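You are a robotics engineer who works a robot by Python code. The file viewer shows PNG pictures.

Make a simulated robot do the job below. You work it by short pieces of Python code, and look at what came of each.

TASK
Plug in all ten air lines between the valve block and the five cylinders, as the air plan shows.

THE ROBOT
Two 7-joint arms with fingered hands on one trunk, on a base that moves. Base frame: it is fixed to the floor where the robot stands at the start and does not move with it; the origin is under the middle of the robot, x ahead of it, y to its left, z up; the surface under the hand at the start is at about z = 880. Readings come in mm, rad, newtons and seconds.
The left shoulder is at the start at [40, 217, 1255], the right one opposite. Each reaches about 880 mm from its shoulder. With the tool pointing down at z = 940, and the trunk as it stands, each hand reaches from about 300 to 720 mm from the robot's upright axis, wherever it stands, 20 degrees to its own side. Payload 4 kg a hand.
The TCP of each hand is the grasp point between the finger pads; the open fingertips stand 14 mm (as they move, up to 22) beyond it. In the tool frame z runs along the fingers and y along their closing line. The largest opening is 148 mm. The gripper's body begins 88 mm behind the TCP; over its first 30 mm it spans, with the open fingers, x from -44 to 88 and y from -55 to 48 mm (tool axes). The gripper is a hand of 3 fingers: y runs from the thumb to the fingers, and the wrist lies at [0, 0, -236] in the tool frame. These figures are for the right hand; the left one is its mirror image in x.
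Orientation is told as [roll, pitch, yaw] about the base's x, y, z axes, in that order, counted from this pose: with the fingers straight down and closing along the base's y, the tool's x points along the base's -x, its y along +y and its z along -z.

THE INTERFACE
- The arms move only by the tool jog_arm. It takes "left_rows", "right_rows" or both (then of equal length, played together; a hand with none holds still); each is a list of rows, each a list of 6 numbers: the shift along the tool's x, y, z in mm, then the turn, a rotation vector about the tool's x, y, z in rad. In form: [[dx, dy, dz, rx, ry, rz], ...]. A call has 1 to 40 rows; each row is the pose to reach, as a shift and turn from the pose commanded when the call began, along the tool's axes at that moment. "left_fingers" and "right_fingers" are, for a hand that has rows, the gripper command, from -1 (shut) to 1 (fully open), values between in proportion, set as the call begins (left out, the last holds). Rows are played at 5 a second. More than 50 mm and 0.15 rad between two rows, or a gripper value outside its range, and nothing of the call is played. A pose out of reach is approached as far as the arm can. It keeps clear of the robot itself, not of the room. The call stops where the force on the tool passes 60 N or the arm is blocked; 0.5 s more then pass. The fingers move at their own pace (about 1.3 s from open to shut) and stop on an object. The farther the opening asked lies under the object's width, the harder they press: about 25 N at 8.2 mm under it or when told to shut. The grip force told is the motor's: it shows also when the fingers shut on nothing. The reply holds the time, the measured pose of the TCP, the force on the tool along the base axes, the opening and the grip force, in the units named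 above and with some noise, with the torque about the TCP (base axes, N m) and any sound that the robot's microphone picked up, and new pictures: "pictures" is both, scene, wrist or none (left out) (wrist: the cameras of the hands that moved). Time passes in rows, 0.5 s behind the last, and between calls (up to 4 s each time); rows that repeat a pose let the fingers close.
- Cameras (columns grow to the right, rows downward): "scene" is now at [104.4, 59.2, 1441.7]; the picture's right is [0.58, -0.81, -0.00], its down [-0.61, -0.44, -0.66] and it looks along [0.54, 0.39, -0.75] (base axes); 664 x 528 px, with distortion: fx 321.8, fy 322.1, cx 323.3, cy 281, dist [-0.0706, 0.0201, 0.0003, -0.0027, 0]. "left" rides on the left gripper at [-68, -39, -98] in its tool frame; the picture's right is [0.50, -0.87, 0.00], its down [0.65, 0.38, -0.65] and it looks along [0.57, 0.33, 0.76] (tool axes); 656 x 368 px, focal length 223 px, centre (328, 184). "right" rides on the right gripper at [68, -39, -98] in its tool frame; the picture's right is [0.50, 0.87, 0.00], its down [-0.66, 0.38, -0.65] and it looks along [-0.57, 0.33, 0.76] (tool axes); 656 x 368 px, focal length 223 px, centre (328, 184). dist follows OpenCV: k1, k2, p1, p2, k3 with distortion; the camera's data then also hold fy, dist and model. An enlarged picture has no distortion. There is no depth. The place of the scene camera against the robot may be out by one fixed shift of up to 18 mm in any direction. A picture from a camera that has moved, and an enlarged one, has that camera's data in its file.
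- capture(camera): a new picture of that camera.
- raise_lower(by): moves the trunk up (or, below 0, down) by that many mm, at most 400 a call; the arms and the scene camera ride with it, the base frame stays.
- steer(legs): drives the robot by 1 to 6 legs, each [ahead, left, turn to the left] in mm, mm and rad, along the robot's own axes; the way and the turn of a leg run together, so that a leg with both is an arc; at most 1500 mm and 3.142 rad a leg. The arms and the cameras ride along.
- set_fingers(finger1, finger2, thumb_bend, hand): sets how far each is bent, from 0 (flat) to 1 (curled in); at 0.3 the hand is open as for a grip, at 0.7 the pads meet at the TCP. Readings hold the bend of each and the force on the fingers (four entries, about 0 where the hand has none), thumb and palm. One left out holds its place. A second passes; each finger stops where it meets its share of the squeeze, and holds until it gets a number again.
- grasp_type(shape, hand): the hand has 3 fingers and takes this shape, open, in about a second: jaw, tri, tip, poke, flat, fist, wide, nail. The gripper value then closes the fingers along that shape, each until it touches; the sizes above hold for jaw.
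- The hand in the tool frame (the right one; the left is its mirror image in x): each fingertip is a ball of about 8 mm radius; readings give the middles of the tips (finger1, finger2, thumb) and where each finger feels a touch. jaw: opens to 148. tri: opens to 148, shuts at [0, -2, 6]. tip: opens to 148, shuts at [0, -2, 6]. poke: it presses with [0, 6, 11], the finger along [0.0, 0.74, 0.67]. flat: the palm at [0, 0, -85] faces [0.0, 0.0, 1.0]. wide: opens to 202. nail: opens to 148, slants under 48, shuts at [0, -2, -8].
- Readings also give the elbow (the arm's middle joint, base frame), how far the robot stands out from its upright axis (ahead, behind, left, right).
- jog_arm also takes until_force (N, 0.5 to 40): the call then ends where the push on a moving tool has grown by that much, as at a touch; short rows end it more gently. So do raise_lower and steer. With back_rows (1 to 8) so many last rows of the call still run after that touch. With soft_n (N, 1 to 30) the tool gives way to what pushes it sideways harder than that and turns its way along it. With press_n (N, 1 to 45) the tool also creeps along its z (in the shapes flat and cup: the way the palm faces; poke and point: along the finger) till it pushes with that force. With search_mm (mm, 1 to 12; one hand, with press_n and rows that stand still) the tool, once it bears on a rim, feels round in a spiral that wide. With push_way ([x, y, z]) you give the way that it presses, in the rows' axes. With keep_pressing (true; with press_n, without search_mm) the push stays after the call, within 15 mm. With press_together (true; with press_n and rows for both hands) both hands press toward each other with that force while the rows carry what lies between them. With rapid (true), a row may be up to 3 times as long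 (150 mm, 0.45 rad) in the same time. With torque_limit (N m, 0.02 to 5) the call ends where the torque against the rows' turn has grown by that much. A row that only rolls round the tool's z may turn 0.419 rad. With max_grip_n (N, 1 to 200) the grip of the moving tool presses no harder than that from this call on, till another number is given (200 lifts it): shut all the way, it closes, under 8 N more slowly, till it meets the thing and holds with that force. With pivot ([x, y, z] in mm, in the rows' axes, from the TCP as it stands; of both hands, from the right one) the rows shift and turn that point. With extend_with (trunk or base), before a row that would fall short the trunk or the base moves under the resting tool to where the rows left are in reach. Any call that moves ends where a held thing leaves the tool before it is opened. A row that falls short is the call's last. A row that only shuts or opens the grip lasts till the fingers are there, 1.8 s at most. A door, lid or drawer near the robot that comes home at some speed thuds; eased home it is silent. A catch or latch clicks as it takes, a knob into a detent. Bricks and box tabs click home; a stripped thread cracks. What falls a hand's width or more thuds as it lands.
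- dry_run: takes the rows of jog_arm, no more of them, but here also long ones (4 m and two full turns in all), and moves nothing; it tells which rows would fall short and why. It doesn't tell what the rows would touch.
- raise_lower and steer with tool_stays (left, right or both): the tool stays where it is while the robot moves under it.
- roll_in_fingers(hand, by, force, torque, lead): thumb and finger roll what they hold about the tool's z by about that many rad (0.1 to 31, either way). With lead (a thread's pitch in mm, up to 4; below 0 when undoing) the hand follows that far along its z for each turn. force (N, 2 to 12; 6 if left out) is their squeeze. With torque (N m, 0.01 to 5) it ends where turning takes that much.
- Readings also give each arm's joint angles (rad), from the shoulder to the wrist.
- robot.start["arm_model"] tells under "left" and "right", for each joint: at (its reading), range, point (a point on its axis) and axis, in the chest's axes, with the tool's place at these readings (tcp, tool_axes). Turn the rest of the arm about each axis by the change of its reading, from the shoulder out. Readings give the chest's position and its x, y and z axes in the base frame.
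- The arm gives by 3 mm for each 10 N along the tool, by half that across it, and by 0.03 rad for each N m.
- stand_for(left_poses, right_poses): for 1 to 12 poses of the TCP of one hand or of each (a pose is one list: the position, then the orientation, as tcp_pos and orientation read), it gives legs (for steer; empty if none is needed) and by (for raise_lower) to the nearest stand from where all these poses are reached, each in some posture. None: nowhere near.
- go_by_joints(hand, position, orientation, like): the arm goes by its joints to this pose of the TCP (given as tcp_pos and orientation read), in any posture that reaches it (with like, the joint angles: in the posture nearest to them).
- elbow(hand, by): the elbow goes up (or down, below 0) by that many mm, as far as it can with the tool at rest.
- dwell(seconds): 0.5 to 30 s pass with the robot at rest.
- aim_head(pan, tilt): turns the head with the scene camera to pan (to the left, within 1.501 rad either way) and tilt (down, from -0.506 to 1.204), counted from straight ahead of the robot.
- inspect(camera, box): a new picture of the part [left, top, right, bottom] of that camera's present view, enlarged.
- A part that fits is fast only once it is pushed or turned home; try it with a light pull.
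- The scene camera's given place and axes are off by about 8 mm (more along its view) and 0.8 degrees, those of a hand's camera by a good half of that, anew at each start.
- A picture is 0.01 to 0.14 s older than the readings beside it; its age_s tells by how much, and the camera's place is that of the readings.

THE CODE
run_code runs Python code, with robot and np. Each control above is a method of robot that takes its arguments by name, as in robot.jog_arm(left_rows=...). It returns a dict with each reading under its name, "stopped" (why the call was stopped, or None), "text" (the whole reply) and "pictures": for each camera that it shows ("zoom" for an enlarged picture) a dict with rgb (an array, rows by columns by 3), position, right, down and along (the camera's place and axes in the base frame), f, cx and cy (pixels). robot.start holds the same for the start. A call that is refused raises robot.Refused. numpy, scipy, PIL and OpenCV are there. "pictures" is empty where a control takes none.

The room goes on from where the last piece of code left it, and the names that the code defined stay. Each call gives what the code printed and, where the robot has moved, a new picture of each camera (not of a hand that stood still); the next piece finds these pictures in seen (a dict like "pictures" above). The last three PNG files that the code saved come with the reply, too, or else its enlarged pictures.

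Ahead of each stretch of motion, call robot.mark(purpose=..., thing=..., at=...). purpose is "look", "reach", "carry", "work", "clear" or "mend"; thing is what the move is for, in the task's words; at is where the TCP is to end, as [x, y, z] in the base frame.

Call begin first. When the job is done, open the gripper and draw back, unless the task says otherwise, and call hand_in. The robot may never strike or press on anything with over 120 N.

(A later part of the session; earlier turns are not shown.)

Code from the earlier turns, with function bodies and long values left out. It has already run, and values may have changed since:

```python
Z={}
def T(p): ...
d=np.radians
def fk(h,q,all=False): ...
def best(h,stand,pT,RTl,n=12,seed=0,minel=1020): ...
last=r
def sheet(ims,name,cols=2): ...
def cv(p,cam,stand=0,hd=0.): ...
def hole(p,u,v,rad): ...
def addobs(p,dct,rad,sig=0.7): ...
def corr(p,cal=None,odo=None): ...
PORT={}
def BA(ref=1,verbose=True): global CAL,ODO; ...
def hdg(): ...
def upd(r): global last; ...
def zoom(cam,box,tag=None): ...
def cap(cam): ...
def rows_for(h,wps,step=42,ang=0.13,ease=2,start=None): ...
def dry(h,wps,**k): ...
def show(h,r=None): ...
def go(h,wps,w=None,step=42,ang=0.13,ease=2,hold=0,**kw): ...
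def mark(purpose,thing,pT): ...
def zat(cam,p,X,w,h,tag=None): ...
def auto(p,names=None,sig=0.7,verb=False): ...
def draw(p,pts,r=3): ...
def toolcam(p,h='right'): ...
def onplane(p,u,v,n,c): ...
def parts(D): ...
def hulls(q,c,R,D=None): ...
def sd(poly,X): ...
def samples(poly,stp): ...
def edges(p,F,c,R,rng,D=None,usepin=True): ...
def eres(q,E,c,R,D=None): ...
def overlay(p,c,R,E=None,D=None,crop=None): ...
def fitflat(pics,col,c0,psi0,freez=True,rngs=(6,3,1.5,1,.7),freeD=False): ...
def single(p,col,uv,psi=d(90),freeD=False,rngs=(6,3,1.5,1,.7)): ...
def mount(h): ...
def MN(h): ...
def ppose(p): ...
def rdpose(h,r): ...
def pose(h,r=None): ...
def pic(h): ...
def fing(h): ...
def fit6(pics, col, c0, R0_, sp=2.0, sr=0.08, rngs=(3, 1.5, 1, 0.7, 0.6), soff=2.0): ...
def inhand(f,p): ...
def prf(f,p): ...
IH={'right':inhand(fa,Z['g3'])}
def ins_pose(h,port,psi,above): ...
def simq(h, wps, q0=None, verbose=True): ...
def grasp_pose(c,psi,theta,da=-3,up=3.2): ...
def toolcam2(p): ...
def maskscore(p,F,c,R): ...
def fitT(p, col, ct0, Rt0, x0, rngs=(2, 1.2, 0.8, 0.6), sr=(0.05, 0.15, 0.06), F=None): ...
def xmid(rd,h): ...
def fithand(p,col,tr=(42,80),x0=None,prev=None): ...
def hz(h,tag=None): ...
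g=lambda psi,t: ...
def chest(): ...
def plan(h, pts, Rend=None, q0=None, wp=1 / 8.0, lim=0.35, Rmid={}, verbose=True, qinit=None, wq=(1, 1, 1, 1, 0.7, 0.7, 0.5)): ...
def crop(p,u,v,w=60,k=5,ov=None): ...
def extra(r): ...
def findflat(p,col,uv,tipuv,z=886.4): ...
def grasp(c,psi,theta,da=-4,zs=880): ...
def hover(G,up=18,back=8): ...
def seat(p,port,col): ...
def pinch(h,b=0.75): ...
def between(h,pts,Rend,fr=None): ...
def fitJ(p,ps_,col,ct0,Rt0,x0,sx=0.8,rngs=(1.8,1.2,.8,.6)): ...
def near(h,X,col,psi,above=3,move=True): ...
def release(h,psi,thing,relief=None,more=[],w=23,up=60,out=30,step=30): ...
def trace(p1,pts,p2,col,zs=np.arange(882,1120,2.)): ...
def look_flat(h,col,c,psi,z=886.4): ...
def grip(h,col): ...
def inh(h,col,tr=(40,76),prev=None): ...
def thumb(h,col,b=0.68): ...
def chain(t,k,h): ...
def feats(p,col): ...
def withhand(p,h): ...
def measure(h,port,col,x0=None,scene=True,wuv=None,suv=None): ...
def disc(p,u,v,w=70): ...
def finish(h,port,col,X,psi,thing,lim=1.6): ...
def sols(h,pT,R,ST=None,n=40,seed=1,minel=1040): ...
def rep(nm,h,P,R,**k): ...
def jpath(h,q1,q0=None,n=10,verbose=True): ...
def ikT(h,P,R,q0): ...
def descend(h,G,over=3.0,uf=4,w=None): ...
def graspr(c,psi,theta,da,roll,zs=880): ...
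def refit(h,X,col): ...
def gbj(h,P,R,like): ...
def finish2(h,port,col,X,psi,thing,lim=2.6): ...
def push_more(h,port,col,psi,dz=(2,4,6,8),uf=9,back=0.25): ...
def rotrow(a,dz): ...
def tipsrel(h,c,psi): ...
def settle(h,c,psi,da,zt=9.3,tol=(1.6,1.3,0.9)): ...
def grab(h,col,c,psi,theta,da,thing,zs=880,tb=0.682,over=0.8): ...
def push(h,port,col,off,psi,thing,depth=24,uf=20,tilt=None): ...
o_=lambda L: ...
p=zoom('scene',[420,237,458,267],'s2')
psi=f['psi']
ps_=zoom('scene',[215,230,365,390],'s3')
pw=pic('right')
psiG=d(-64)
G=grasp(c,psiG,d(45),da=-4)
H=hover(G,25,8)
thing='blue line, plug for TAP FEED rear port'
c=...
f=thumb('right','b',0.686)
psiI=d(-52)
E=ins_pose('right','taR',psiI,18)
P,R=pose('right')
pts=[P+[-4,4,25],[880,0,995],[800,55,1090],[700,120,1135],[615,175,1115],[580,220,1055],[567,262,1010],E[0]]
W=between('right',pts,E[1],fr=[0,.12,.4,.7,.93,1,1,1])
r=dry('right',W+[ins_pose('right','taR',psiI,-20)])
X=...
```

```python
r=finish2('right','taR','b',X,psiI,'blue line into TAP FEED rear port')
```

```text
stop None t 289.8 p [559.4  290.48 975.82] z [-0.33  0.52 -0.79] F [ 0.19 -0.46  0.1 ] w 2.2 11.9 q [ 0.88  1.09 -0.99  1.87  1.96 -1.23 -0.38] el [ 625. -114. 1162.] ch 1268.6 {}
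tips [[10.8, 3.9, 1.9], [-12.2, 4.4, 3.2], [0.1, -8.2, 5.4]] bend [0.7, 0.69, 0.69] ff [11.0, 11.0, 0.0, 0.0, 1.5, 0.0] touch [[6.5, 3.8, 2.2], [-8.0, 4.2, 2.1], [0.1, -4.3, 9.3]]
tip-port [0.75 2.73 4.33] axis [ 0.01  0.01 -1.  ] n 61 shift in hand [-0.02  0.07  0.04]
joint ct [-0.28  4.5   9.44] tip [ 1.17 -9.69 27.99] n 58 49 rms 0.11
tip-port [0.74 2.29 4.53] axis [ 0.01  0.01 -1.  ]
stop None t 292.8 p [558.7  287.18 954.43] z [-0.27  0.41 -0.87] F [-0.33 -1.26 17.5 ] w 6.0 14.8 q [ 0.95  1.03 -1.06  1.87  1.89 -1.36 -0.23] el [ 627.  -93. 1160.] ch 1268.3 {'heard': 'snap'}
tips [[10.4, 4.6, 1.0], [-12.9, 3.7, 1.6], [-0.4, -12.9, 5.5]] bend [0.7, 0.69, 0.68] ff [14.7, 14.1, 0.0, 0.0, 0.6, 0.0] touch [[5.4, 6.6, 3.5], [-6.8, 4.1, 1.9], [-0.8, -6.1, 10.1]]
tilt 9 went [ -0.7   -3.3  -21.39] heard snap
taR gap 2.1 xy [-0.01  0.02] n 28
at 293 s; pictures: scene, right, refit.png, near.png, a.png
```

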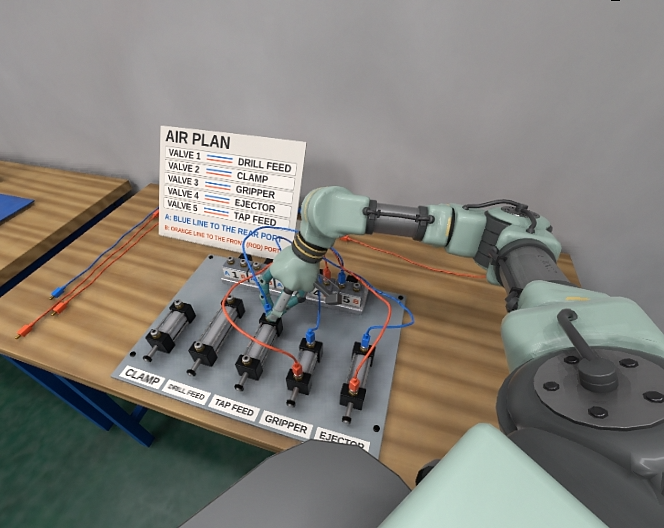

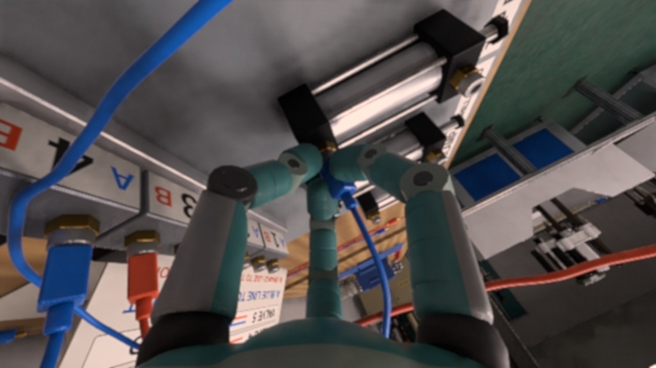

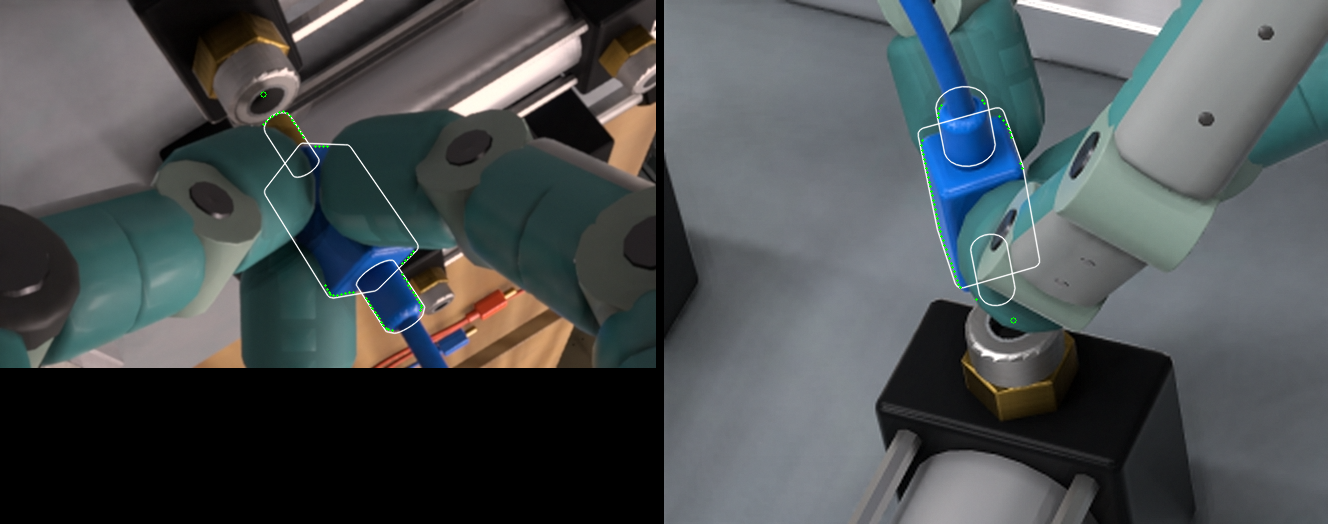

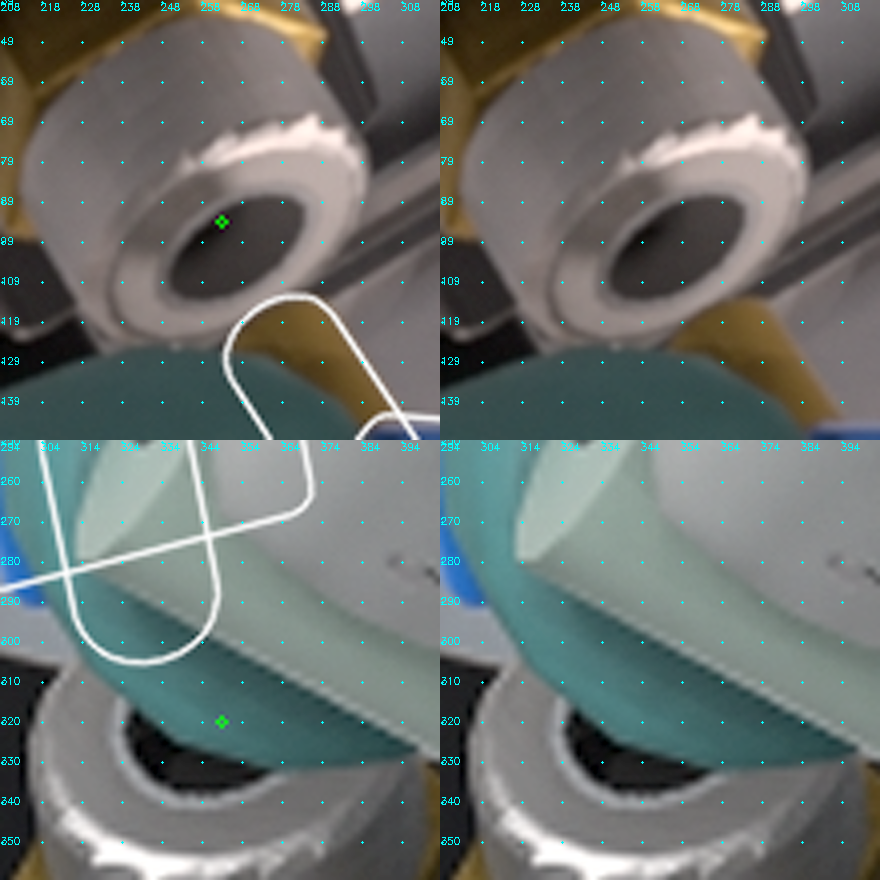

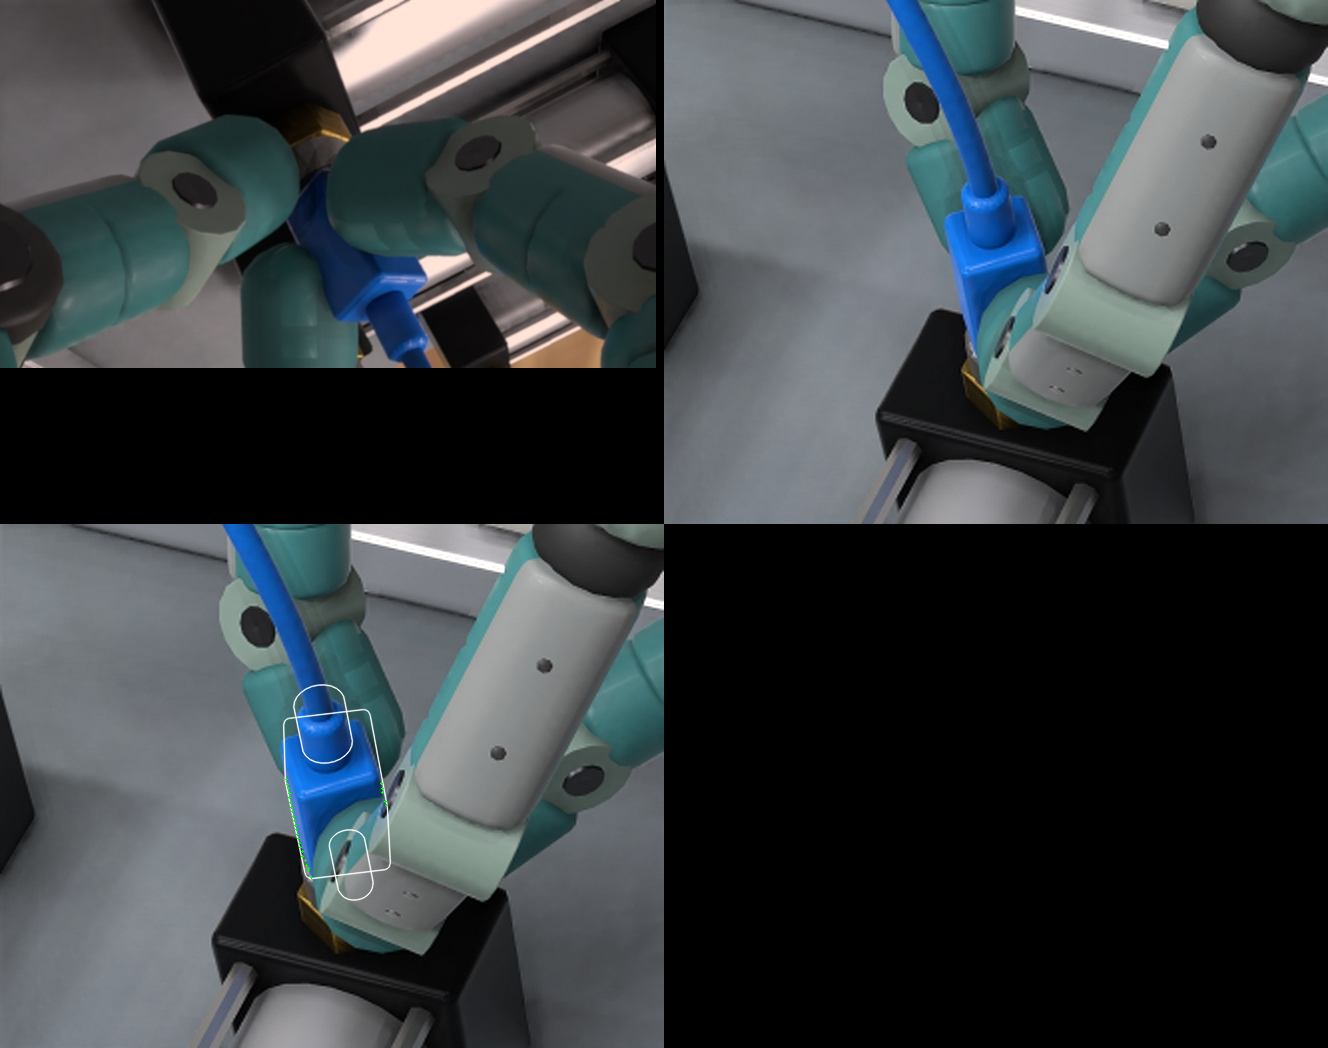

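```python
r=release('right',d(-72),'blue line at TAP FEED rear port',up=130,out=95,w=25,step=34);fing('right')
im=seat(zat('scene',cap('scene'),PORT['taR']+[0,0,15],50,40),'taR','b')
sheet([im,zoom('scene',[200,200,430,390],'s1')],'a.png')
```

```text
stop None t 295.1 p [ 588.11  198.25 1089.14] z [-0.27  0.4  -0.87] F [-0.99  0.57 -0.3 ] w 24.2 0.1 q [ 1.17  1.32 -1.    2.    2.3  -1.61 -0.18] el [ 631. -168. 1240.] ch 1269.1 {}
heard None
tips [[18.0, 10.8, 5.9], [-18.0, 10.1, 6.5], [-0.2, -20.6, 5.9]] bend [0.63, 0.64, 0.64] ff [0.0, 0.0, 0.0, 0.0, 0.1, 0.1] touch None
taR gap -0.2 xy [-0.14  0.08] n 86
at 295 s; pictures: scene, right, a.png
```

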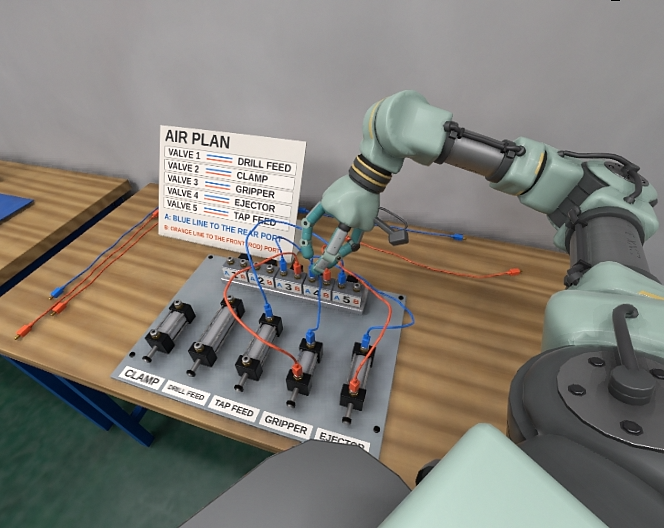

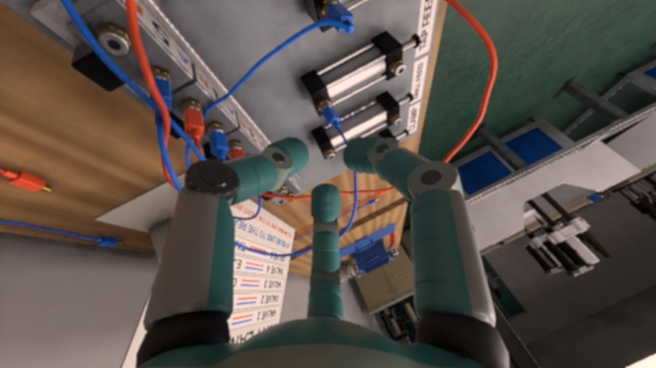

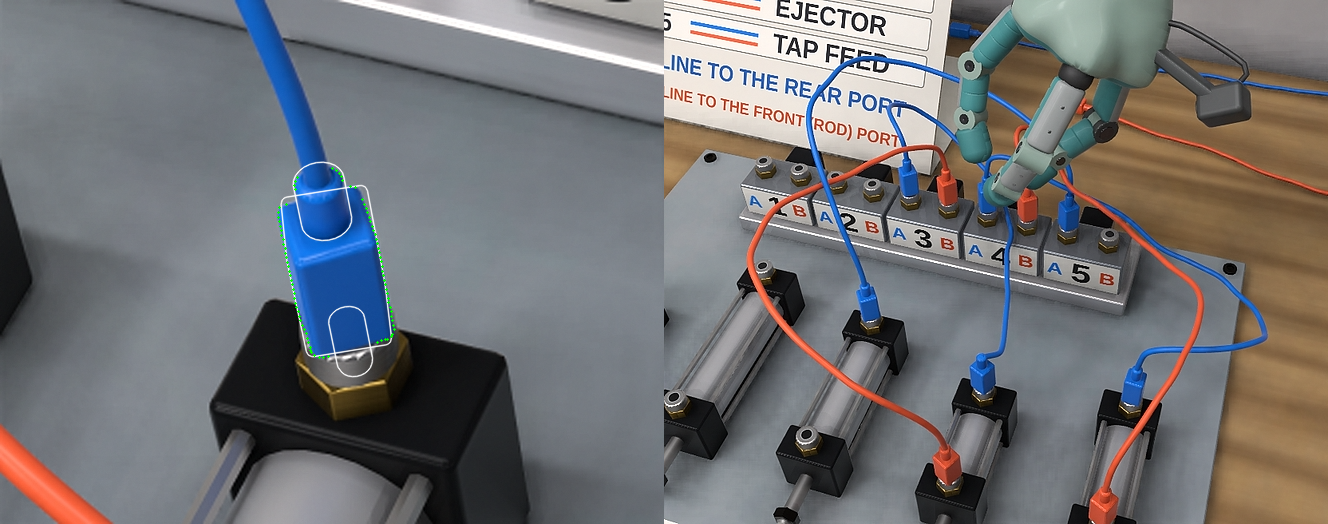

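```python
pw=zat('right',pic('right'),np.array([910,223,886.]),130,73,'w1');p2=zoom('scene',[495,257,533,287],'s2');p3=zoom('scene',[440,222,478,252],'s3')
f1=fitflat([pw],'o',np.array([910,223,886.4]),d(90),freez=False,rngs=(6,3,1.5,.8));print(f1['c'],np.degrees(f1['psi']),f1['rms'],f1['n'])
f2=findflat(p2,'o',(325,255),(450,240));f3=findflat(p3,'b',(305,262),(430,280))
sheet([overlay(pw,f1['c'],f1['R']),overlay(p2,f2['c'],f2['R']),overlay(p3,f3['c'],f3['R'])],'a.png')
for ps,t in[(90,45),(80,45),(72,45),(72,50)]: rep('o1L %d %d'%(ps,t),'right',*grasp(f1['c'],d(ps),d(t)),n=20)
rep('o1R','right',*grasp(f2['c'],f2['psi'],d(45)),n=20)
```

```text
[910.2  225.02 886.39] 78.25659681238987 0.30500472243799986 [195]
plug [ 893.25 -234.6   886.4 ] psi -63.6 rms 0.30 [138]
plug [1001.11  -92.18  886.4 ] psi -90.9 rms 0.33 [158]
o1L 90 45 | +1 none | -1 none
o1L 80 45 | +1 m 0.32 [ 1.15  0.86 -1.59  0.35 -0.78  1.06 -1.72] el1162 | -1 m 0.31 [ 1.    0.81 -0.74  0.34  2.18 -1.2   2.14] el1144
o1L 72 45 | +1 m 0.69 [ 0.97  0.98 -1.14  0.72 -1.27  0.83 -1.22] el1151 | -1 m 0.55 [ 0.85  0.93 -0.78  0.72  2.04 -0.95  2.45] el1130
o1L 72 50 | +1 m 0.71 [ 0.76  0.92 -0.62  0.74 -1.57  0.92 -1.27] el1114 | -1 m 0.64 [ 0.82  0.96 -0.85  0.74  2.22 -0.84  2.29] el1129
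o1R | +1 m 0.54 [0.21 0.83 0.43 1.15 2.32 1.98 0.71] el1042 | -1 m 1.12 [ 0.64  1.38 -1.13  1.15  1.32 -1.63 -0.58] el1198
at 295 s; pictures: a.png
```

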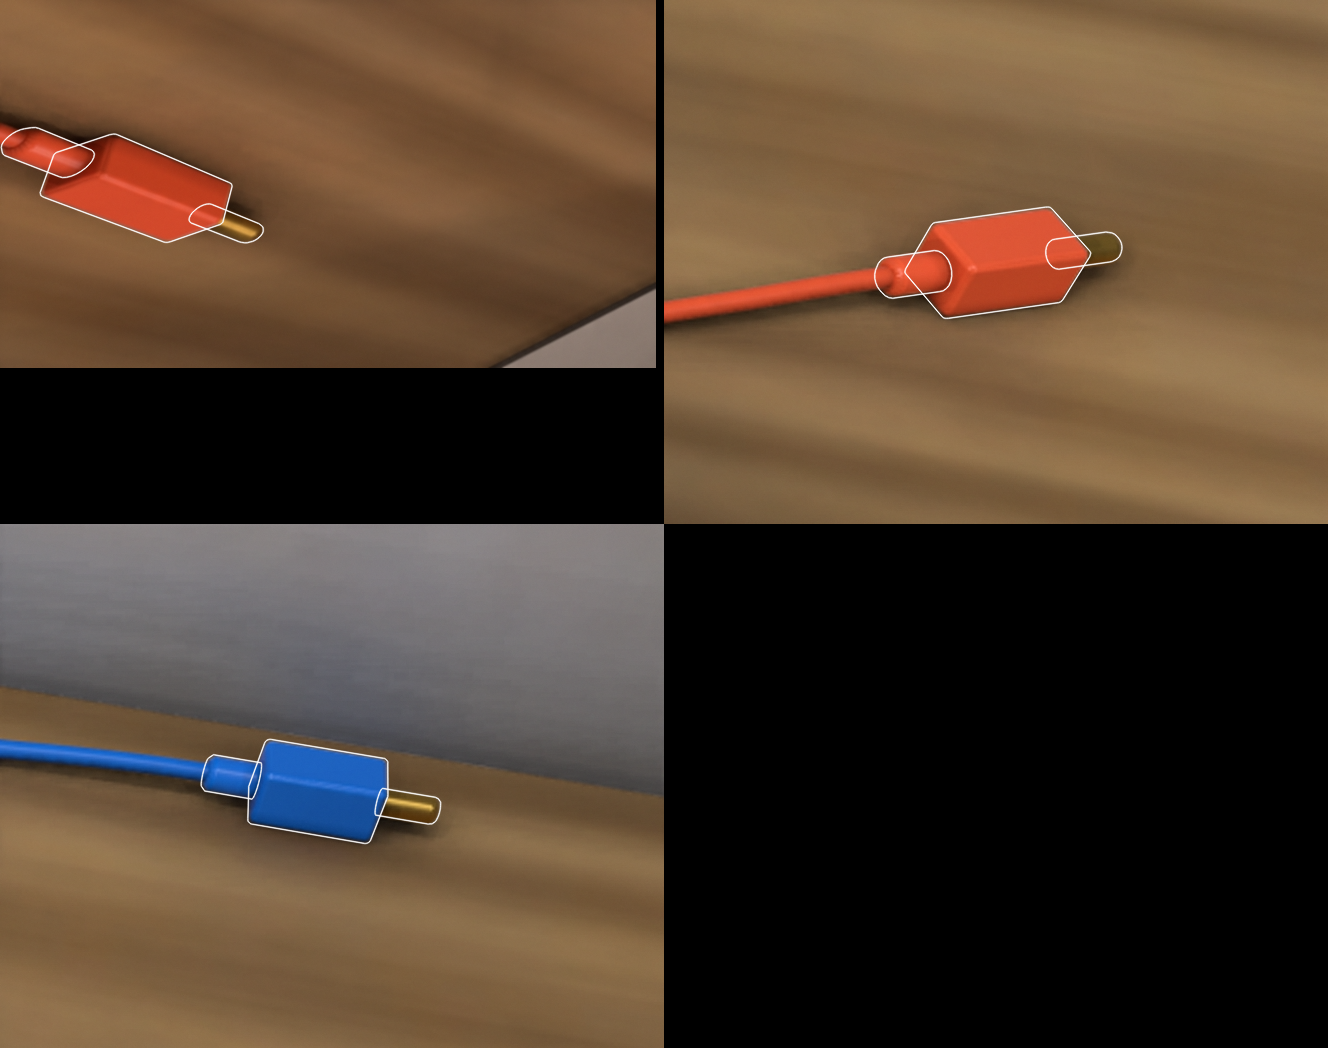

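```python
trace(Z['s1'],[(u-664,v) for u,v in [(850,245),(830,190),(812,130),(820,85),(850,60),(900,60),(945,72),(1015,110)]],pic('right'),'b',zs=np.arange(940,1180,1.))
print('o2');trace(Z['s1'],[(u-664,v) for u,v in [(930,147),(880,160),(820,185),(775,208),(752,250),(762,300),(810,350),(860,385),(930,428)]],pic('right'),'o',zs=np.arange(940,1180,1.))
c=f1['c'].copy();psi=f1['psi'];psiG=d(72);G=grasp(c,psiG,d(50),da=-4);H=hover(G,30,10)
q1,ok=ikT('right',*H,[0.85,0.96,-0.85,0.74,2.22,-0.84,2.29]);print(q1,ok);o=jpath('right',q1)
```

```text
(186, 245) [array([ 479.,  255., 1110.])]
(166, 190) []
(148, 130) [array([ 593.,  337., 1079.]), array([ 562.,  317., 1108.])]
(156, 85) [array([ 594.,  325., 1118.])]
(186, 60) [array([ 674.,  345., 1079.])]
(236, 60) []
(281, 72) [array([ 703.,  283., 1060.])]
(351, 110) [array([ 583.,  192., 1135.])]
o2
(266, 147) [array([ 638.,  272., 1042.])]
(216, 160) [array([ 575.,  280., 1082.])]
(156, 185) [array([ 574.,  327., 1049.]), array([ 566.,  322., 1058.]), array([ 553.,  314., 1072.])]
(111, 208) [array([ 533.,  337., 1063.])]
(88, 250) []
(98, 300) [array([ 459.,  306., 1070.])]
(146, 350) [array([ 439.,  268., 1062.])]
(196, 385) [array([ 432.,  237., 1051.])]
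(266, 428) [array([ 441.,  204., 1007.])]
[ 0.83  1.05 -0.89  0.89  2.19 -0.82  2.41] True
0.0 [ 587.  194. 1091.] z [-0.27  0.41 -0.87] wr [ 650.   98. 1297.] el [ 630. -174. 1239.] cam [ 583.   85. 1154.]
0.1 [ 611.  215. 1087.] z [-0.28  0.47 -0.84] wr [ 678.  104. 1284.] el [ 631. -167. 1232.] cam [ 583.  115. 1157.]
0.2 [ 637.  233. 1081.] z [-0.28  0.54 -0.8 ] wr [ 704.  107. 1268.] el [ 632. -159. 1224.] cam [ 594.  148. 1162.]
0.3 [ 667.  249. 1072.] z [-0.26  0.6  -0.76] wr [ 730.  108. 1250.] el [ 633. -152. 1215.] cam [ 618.  183. 1167.]
0.4 [ 700.  260. 1060.] z [-0.23  0.65 -0.72] wr [ 754.  106. 1231.] el [ 633. -145. 1207.] cam [ 655.  213. 1168.]
0.5 [ 734.  266. 1046.] z [-0.18  0.7  -0.69] wr [ 776.  101. 1209.] el [ 633. -138. 1198.] cam [ 704.  235. 1164.]
0.6 [ 770.  268. 1029.] z [-0.11  0.74 -0.67] wr [ 796.   94. 1186.] el [ 632. -132. 1188.] cam [ 760.  245. 1151.]
0.7 [ 805.  263. 1008.] z [-0.04  0.76 -0.65] wr [ 814.   85. 1161.] el [ 631. -126. 1178.] cam [ 818.  240. 1131.]
0.8 [841. 253. 985.] z [ 0.05  0.77 -0.64] wr [ 829.   72. 1136.] el [ 629. -120. 1168.] cam [ 873.  220. 1101.]
0.9 [875. 236. 959.] z [ 0.14  0.76 -0.64] wr [ 841.   57. 1109.] el [ 627. -115. 1158.] cam [ 920.  187. 1065.]
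1.0 [906. 212. 931.] z [ 0.24  0.73 -0.64] wr [ 850.   40. 1083.] el [ 624. -110. 1147.] cam [ 955.  143. 1024.]
at 295 s; pictures: none, as the robot has not moved
```

```python
pts=[[605,175,1112],[632,155,1128],[665,140,1134],[702,130,1128],[742,127,1110],[782,133,1080],[820,147,1040],[853,167,998],[883,190,960]]
W=[(np.array(p_,float),o[i+1][1]) for i,p_ in enumerate(pts)]+[H]
r=dry('right',W+[G],ang=0.148);print(simq('right',W,verbose=False))
thing='orange line, plug for VALVE 5 port B'
if 'every row' in r['text']:
    mark('reach',thing,H[0]);go('right',W,w=27,ang=0.148)
    f=look_flat('right','o',c,psi)
    if np.linalg.norm(f['c']-c)<5 and f['n'][0]>30:
        c=0.75*f['c']+0.25*c
        f=grab('right','o',c,psiG,d(50),-3.8,thing)
```

```text
30 every row is in reach
right fingertips at the last pose, as now bent (base frame): [[843.0, 441.0, 890.0], [807.0, 443.0, 890.0], [826.0, 462.0, 914.0]]
[ 1.07  1.1  -1.41  0.89  2.57 -0.66  2.21]
stop None t 301.6 p [906.04 210.94 931.06] z [ 0.24  0.73 -0.64] F [ 0.51 -0.03  0.1 ] w 26.3 0.1 q [ 1.    1.11 -1.28  0.91  2.47 -0.68  2.26] el [ 634. -111. 1176.] ch 1269.8 {}
plug [910.82 224.61 886.4 ] psi 78.5 rms 0.16 [70] moved [ 0.62 -0.4 ]
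stop None t 303.6 p [908.93 220.18 901.45] z [ 0.23  0.73 -0.64] F [ 0.16 -0.97 -0.7 ] w 26.3 0.0 q [ 0.95  1.02 -1.21  0.75  2.53 -0.73  2.15] el [ 626.  -82. 1154.] ch 1269.8 {}
tips [[19.2, 10.9, 6.2], [-18.7, 10.7, 6.1], [-0.2, -20.6, 5.9]] bend [0.63, 0.63, 0.63] ff [0.0, 0.1, 0.1, 0.0, 0.1, 0.0] touch None
off [-0.63 -1.13  0.15]
tips [[-7.1, -18.6, 9.2], [-7.4, 19.1, 9.3]]
tips [[19.2, 10.9, 6.2], [-18.7, 10.7, 6.1], [-0.2, -20.6, 5.9]] bend [0.63, 0.63, 0.63] ff [0.0, 0.0, 0.1, 0.1, 0.0, 0.1] touch None
tips [[-5.5, -19.7, 8.7], [-5.7, 18.1, 8.7]]
stop None t 305.0 p [910.37 221.73 901.02] z [ 0.23  0.73 -0.64] F [ 0.02 -0.32  0.7 ] w 11.6 11.9 q [ 0.95  1.01 -1.21  0.74  2.53 -0.74  2.15] el [ 626.  -82. 1153.] ch 1269.8 {}
tips [[11.6, 1.4, 1.9], [-12.0, 1.6, 1.2], [-0.2, -20.6, 5.9]] bend [0.7, 0.7, 0.63] ff [11.5, 11.6, 0.0, 0.1, 0.0, 0.0] touch [[7.2, 1.7, 2.3], [-5.0, 1.6, 0.9], None]
ct [-0.02  3.46  7.07] theta 47.9 side -3.6 roll 2.2 tip [ -1.48 -12.19  24.4 ] | pinch a,u [-2.76  5.14] thumb [15.24 18.66] | bias -0.08 rms 0.19 n 91 sdrot [1.79 0.59 0.38]
at 305 s; pictures: scene, right, a.png
```

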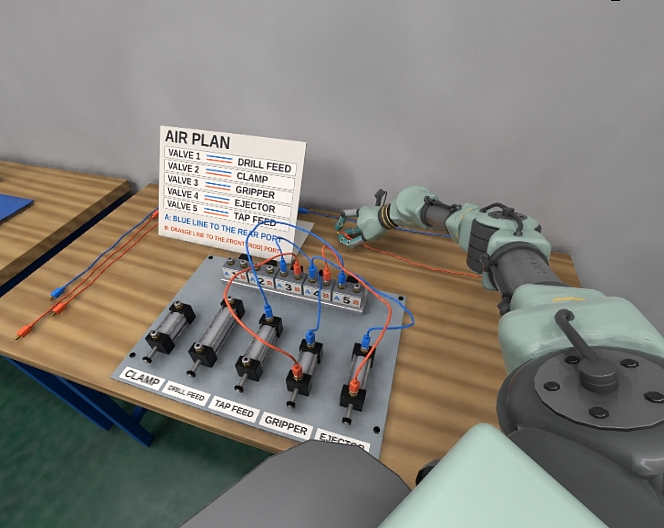

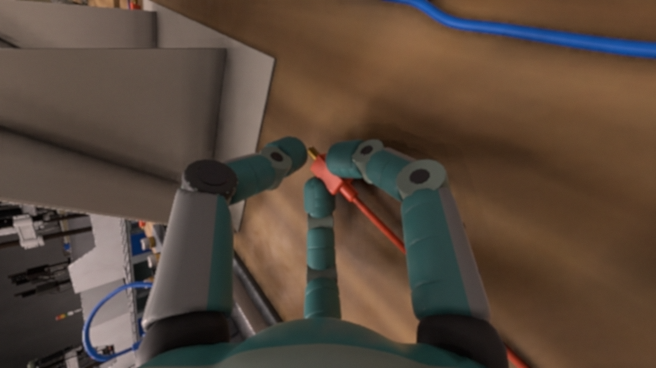

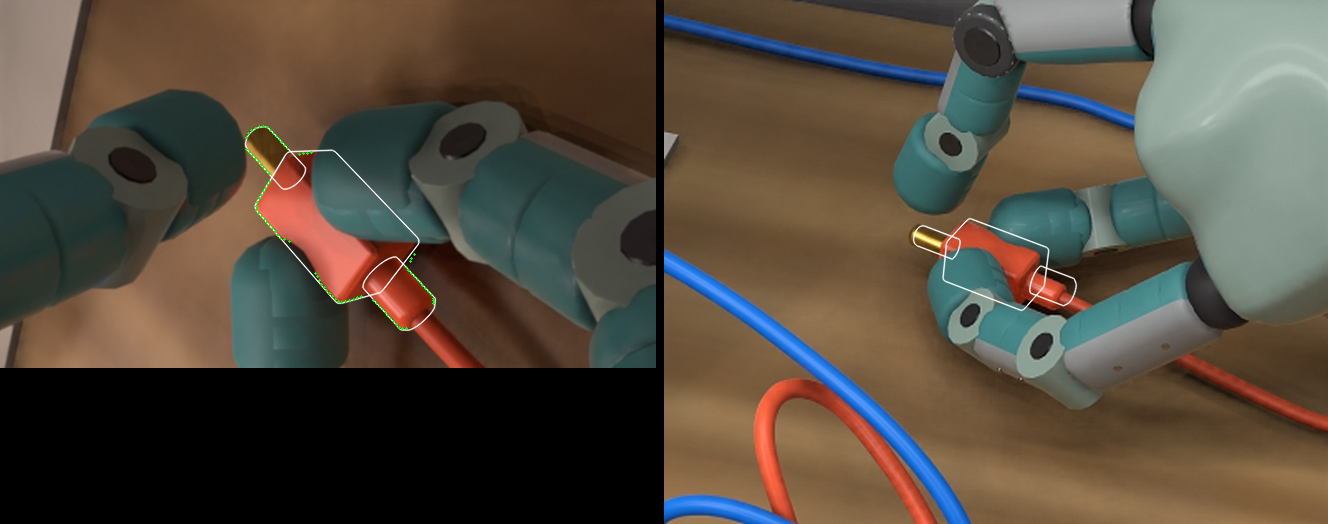

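```python
f=thumb('right','o',0.686)
```

```text
stop None t 305.9 p [910.37 221.74 901.02] z [ 0.23  0.73 -0.64] F [ 0.1  -0.03  0.1 ] w 3.9 12.8 q [ 0.95  1.01 -1.21  0.74  2.53 -0.74  2.15] el [ 626.  -82. 1153.] ch 1269.8 {}
tips [[12.1, 3.3, 2.3], [-12.0, 2.8, 1.4], [0.2, -11.5, 6.1]] bend [0.7, 0.7, 0.69] ff [12.0, 12.0, 0.1, 0.0, 1.7, 0.1] touch [[6.3, 3.7, 1.4], [-6.4, 2.6, 2.7], [0.4, -5.6, 9.6]]
ct [-0.    6.29  7.31] theta 60.5 side -5.8 roll -1.8 tip [-2.37 -5.16 27.58] | pinch a,u [-3.14  5.51] thumb [ 7.64 16.05] | bias -0.04 rms 0.21 n 54 sdrot [1.91 0.83 0.58]
at 306 s; pictures: scene, right, a.png
```

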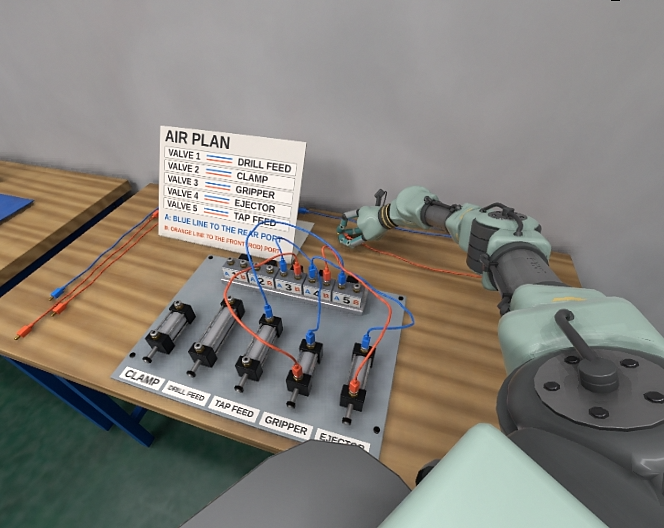

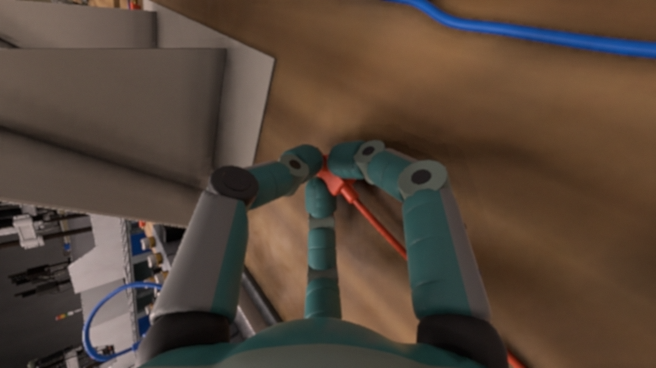

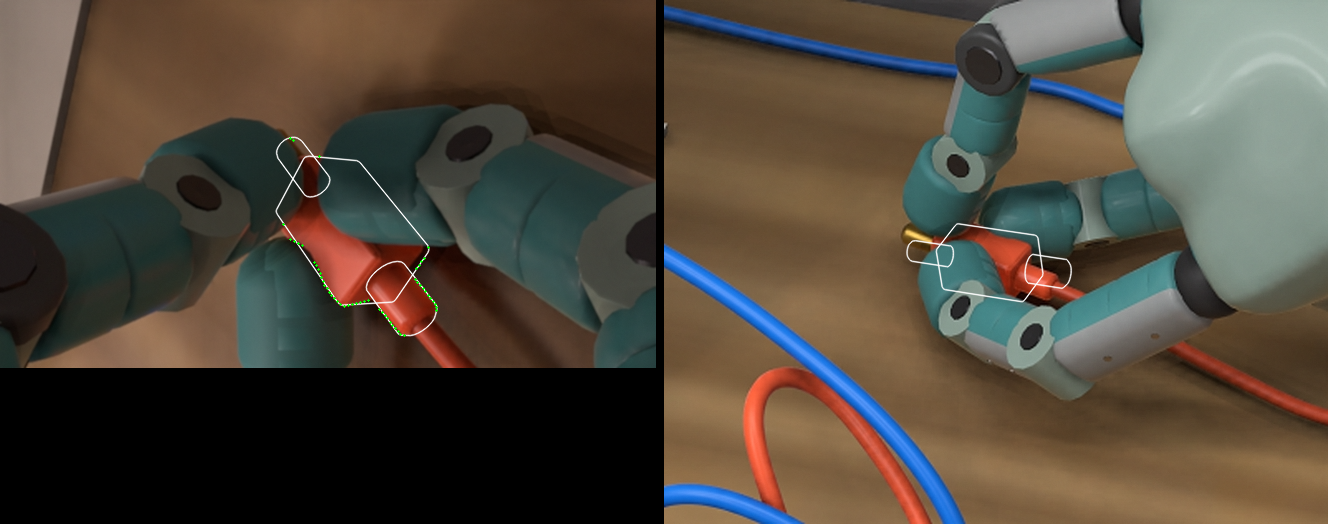

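```python
P,R=pose('right');pg=Z['gh'];ps_=withhand(dict(Z['gs']),'right')
def inhand6(h,col,pg,ps_,th0=50,ct0=(0,4.5,7.5)):
    P,R=pose(h);t=d(th0);a=np.array([0,-np.cos(t),np.sin(t)]);u=np.array([0,-np.sin(t),-np.cos(t)]);Rt=np.stack([a,np.cross(u,a),u],1)
    f=fit6([pg,ps_],col,P+R@np.array(ct0,float),R@Rt,sp=2.5,sr=0.12,rngs=(3,2,1.2,.8,.6),soff=1.2)
    ct=R.T@(f['c']-P);Rt=R.T@f['R'];tp=np.array(last[h+'_fingertips'])
    print('ct',ct,'theta %.1f side %.1f'%(np.degrees(np.arctan2(Rt[2,0],-Rt[1,0])),np.degrees(np.arcsin(Rt[0,0]))),'pinch',Rt.T@((tp[0]+tp[1])/2-ct),'thumb',Rt.T@(tp[2]-ct),'x',f['x'][6:],f['n'],f['rms'])
    sheet([overlay(pg,f['c'],f['R'],f['Es'][0]),overlay(ps_,f['cs'][1],f['R'],f['Es'][1])],'a.png');return ct,Rt
ct,Rt=inhand6('right','o',pg,ps_)
```

```text
ct [-0.69  6.94  9.32] theta 54.2 side -0.1 pinch [-3.79 -1.14  7.47] thumb [ 8.16 -1.81 16.77] x [-1.02 -0.96] [52, 38] 0.15427355980787752
at 306 s; pictures: a.png
```

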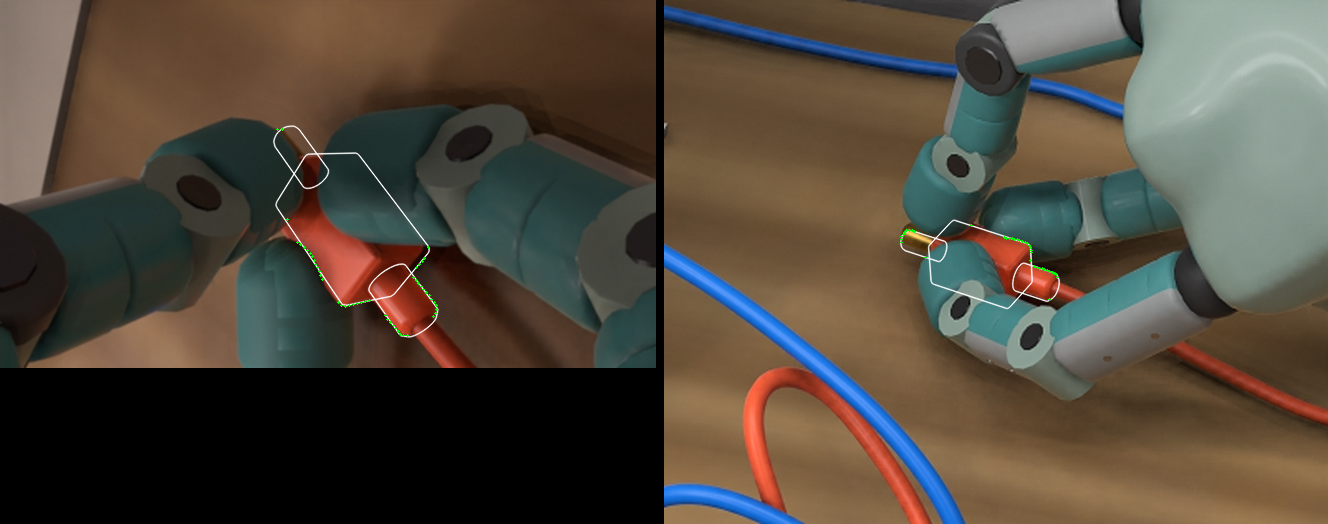

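```python
t=d(55.5);a=np.array([-0.03,-np.cos(t),np.sin(t)]);a/=np.linalg.norm(a);u=np.array([0,-np.sin(t),-np.cos(t)]);IH['right']=(np.array([-0.2,6.3,7.9]),np.stack([a,np.cross(u,a),u],1))
psiI=d(-50);E=ins_pose('right','5B',psiI,16);P,R=pose('right');qn=np.array(last['right_joint angles'])
q1,ok=ikT('right',E[0]+[70,-10,10],E[1],[0.8,1.1,-0.6,1.2,2.46,-2.0,-0.65]);print(q1,ok);o=jpath('right',q1,q0=qn,n=8,verbose=False)
pts=[[899,203,945],[883,180,975],[864,158,998],[842,141,1012],[818,131,1017],[794,127,1014],[771,127,1006],[750,130,998]]
W=[(P+[-1,-3,20],R)]+[(np.array(p_,float),o[i+1][1]) for i,p_ in enumerate(pts[:-1])]+[(np.array(pts[-1],float),E[1]),(E[0]+[30,-2,0],E[1])]
for p_,R_ in W: print(p_.round(),R_[:,2],'cam',(p_+R_@[68,-39,-98]).round(),'f1k',(p_+R_@[43,25,-38]).round(),'thk',(p_+R_@[0,-50,-38]).round())
r=dry('right',W+[E,ins_pose('right','5B',psiI,-20)],ang=0.148)
if 'every row' in r['text']:
    mark('carry','orange line to VALVE 5 port B',E[0]);go('right',W+[(E[0]+[15,-1,0],E[1]),E],step=30,ang=0.148);fing('right');print(pose('right')[0]-E[0])
    X=measure('right','5B','o')
```

```text
[ 0.78  1.17 -0.56  1.18  2.48 -2.02 -0.74] True
[909. 219. 921.] [ 0.23  0.73 -0.64] cam [ 959.  150. 1014.] f1k [937. 163. 926.] thk [910. 222. 984.]
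[899. 203. 945.] [ 0.1   0.76 -0.65] cam [ 945.  160. 1053.] f1k [943. 161. 962.] thk [ 883.  207. 1006.]
[883. 180. 975.] [-0.02  0.76 -0.65] cam [ 912.  154. 1094.] f1k [ 933.  157. 1006.] thk [ 851.  176. 1029.]
[864. 158. 998.] [-0.13  0.74 -0.66] cam [ 867.  136. 1122.] f1k [ 908.  154. 1042.] thk [ 823.  138. 1042.]
[ 842.  141. 1012.] [-0.22  0.7  -0.68] cam [ 821.  110. 1132.] f1k [ 871.  149. 1067.] thk [ 802.  103. 1042.]
[ 818.  131. 1017.] [-0.3   0.65 -0.7 ] cam [ 781.   79. 1125.] f1k [ 827.  142. 1078.] thk [ 790.   78. 1034.]
[ 794.  127. 1014.] [-0.35  0.58 -0.73] cam [ 756.   50. 1105.] f1k [ 782.  132. 1075.] thk [ 786.   65. 1020.]
[ 771.  127. 1006.] [-0.38  0.5  -0.77] cam [ 748.   28. 1080.] f1k [ 745.  117. 1062.] thk [ 788.   67. 1007.]
[750. 130. 998.] [-0.38  0.42 -0.82] cam [ 756.   20. 1059.] f1k [ 719.  103. 1045.] thk [ 790.   82. 1001.]
[710. 132. 994.] [-0.38  0.42 -0.82] cam [ 716.   23. 1055.] f1k [ 679.  105. 1041.] thk [751.  84. 997.]
32 every row is in reach
right fingertips at the last pose, as now bent (base frame): [[614.0, 297.0, 958.0], [628.0, 317.0, 957.0], [629.0, 301.0, 947.0]]
stop None t 312.7 p [679.16 136.72 992.49] z [-0.38  0.42 -0.83] F [ 0.29  0.34 -0.1 ] w 3.0 12.6 q [ 0.52  1.26 -0.45  1.56  2.41 -1.75 -0.66] el [ 611. -193. 1177.] ch 1270.2 {}
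tips [[12.1, 3.3, 2.3], [-12.0, 2.8, 1.4], [-0.7, -10.4, 5.9]] bend [0.7, 0.7, 0.69] ff [11.8, 12.0, 0.0, 0.0, 1.3, 0.0] touch [[7.9, 3.4, 1.5], [-5.6, 3.0, 1.7], [0.7, -5.1, 10.6]]
[-1.21  2.25 -1.46]
ct [-0.01  5.68  7.61] theta 55.5 side -0.2 roll -5.8 tip [-0.11 -7.58 26.89] | pinch a,u [-3.25  5.4 ] thumb [ 7.71 14.21] | bias -0.16 rms 0.12 n 52 sdrot [2.17 0.71 0.53]
wrist hole [-0.47 -2.71  0.  ] scene hole [0.38 0.01 0.  ] tri [-0.04 -0.55 -0.77] [1.0, 1.0]
joint ct [0.03 5.46 7.46] tip [ 0.62 -8.68 26.09] n 54 67 rms 0.11
port [-0.61 -1.14 -1.38] tip-port [-0.45  0.76 15.86] axis [-0.01 -0.08 -1.  ]
at 313 s; pictures: scene, right, a.png
```

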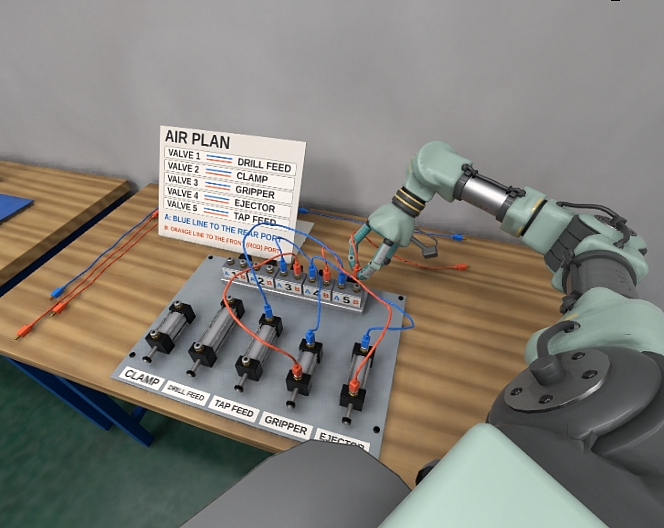

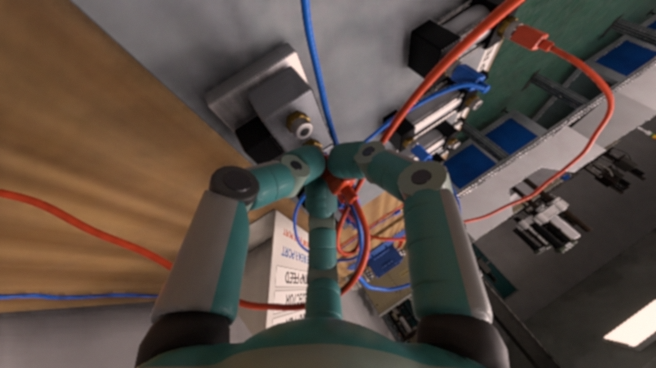

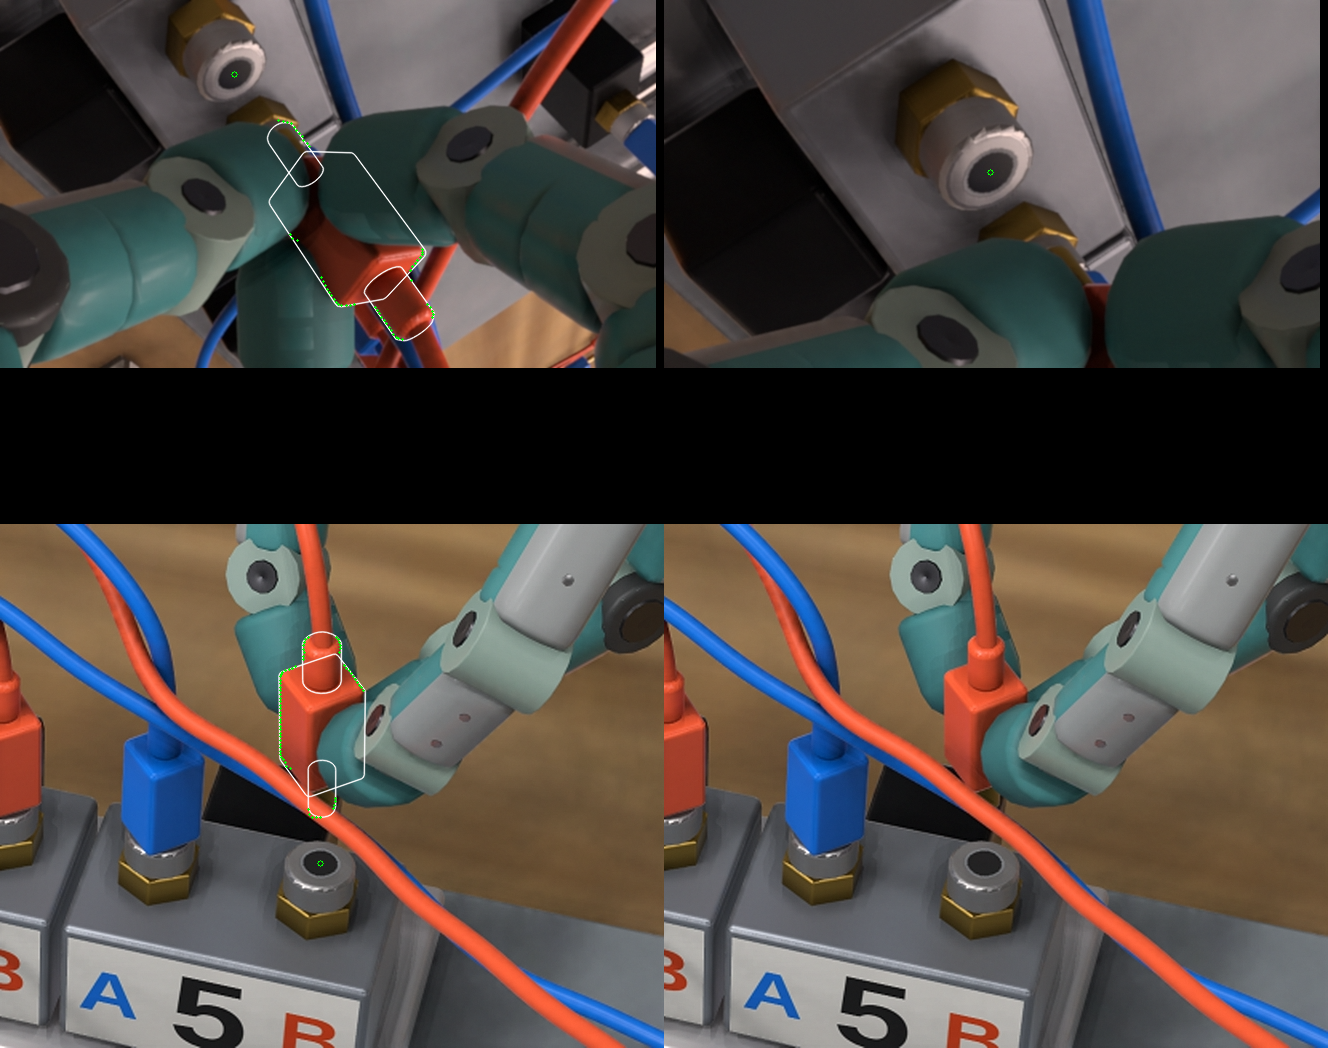

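```python
r=finish2('right','5B','o',X,psiI,'orange line into VALVE 5 port B')
```

```text
stop None t 314.4 p [680.55 134.41 981.74] z [-0.38  0.47 -0.8 ] F [ 0.34  0.12 -0.7 ] w 3.1 12.3 q [ 0.39  1.27 -0.38  1.55  2.4  -1.64 -0.82] el [ 604. -204. 1171.] ch 1270.2 {}
tips [[12.1, 3.3, 2.3], [-12.0, 2.8, 1.4], [-0.7, -10.4, 5.9]] bend [0.7, 0.7, 0.69] ff [11.7, 12.0, 0.1, 0.1, 1.2, 0.0] touch [[6.9, 3.2, 2.5], [-6.3, 2.3, 2.8], [-0.4, -4.8, 9.7]]
tip-port [0.12 2.44 5.52] axis [-0.02  0.07 -1.  ] n 59 shift in hand [0.   0.52 0.43]
joint ct [0.3  5.58 7.58] tip [ 1.03 -8.15 26.52] n 58 34 rms 0.20
tip-port [0.45 0.68 5.46] axis [-0.02  0.02 -1.  ]
stop None t 317.3 p [679.72 133.43 959.97] z [-0.3   0.39 -0.87] F [-0.09 -1.53 17.7 ] w 6.5 15.1 q [ 0.44  1.25 -0.44  1.61  2.24 -1.65 -0.72] el [ 607. -198. 1167.] ch 1270.2 {'heard': 'snap'}
tips [[12.0, 4.2, 2.0], [-10.8, 5.0, 0.5], [-0.5, -11.8, 5.8]] bend [0.69, 0.7, 0.68] ff [15.2, 14.5, 0.0, 0.0, 0.7, 0.1] touch [[6.8, 5.1, 4.1], [-5.8, 4.6, 2.6], [-0.1, -6.0, 9.6]]
tilt 8 went [ -0.84  -0.99 -21.76] heard snap
5B gap 0.1 xy [-0.01  0.18] n 26
at 317 s; pictures: scene, right, refit.png, near.png, a.png
```

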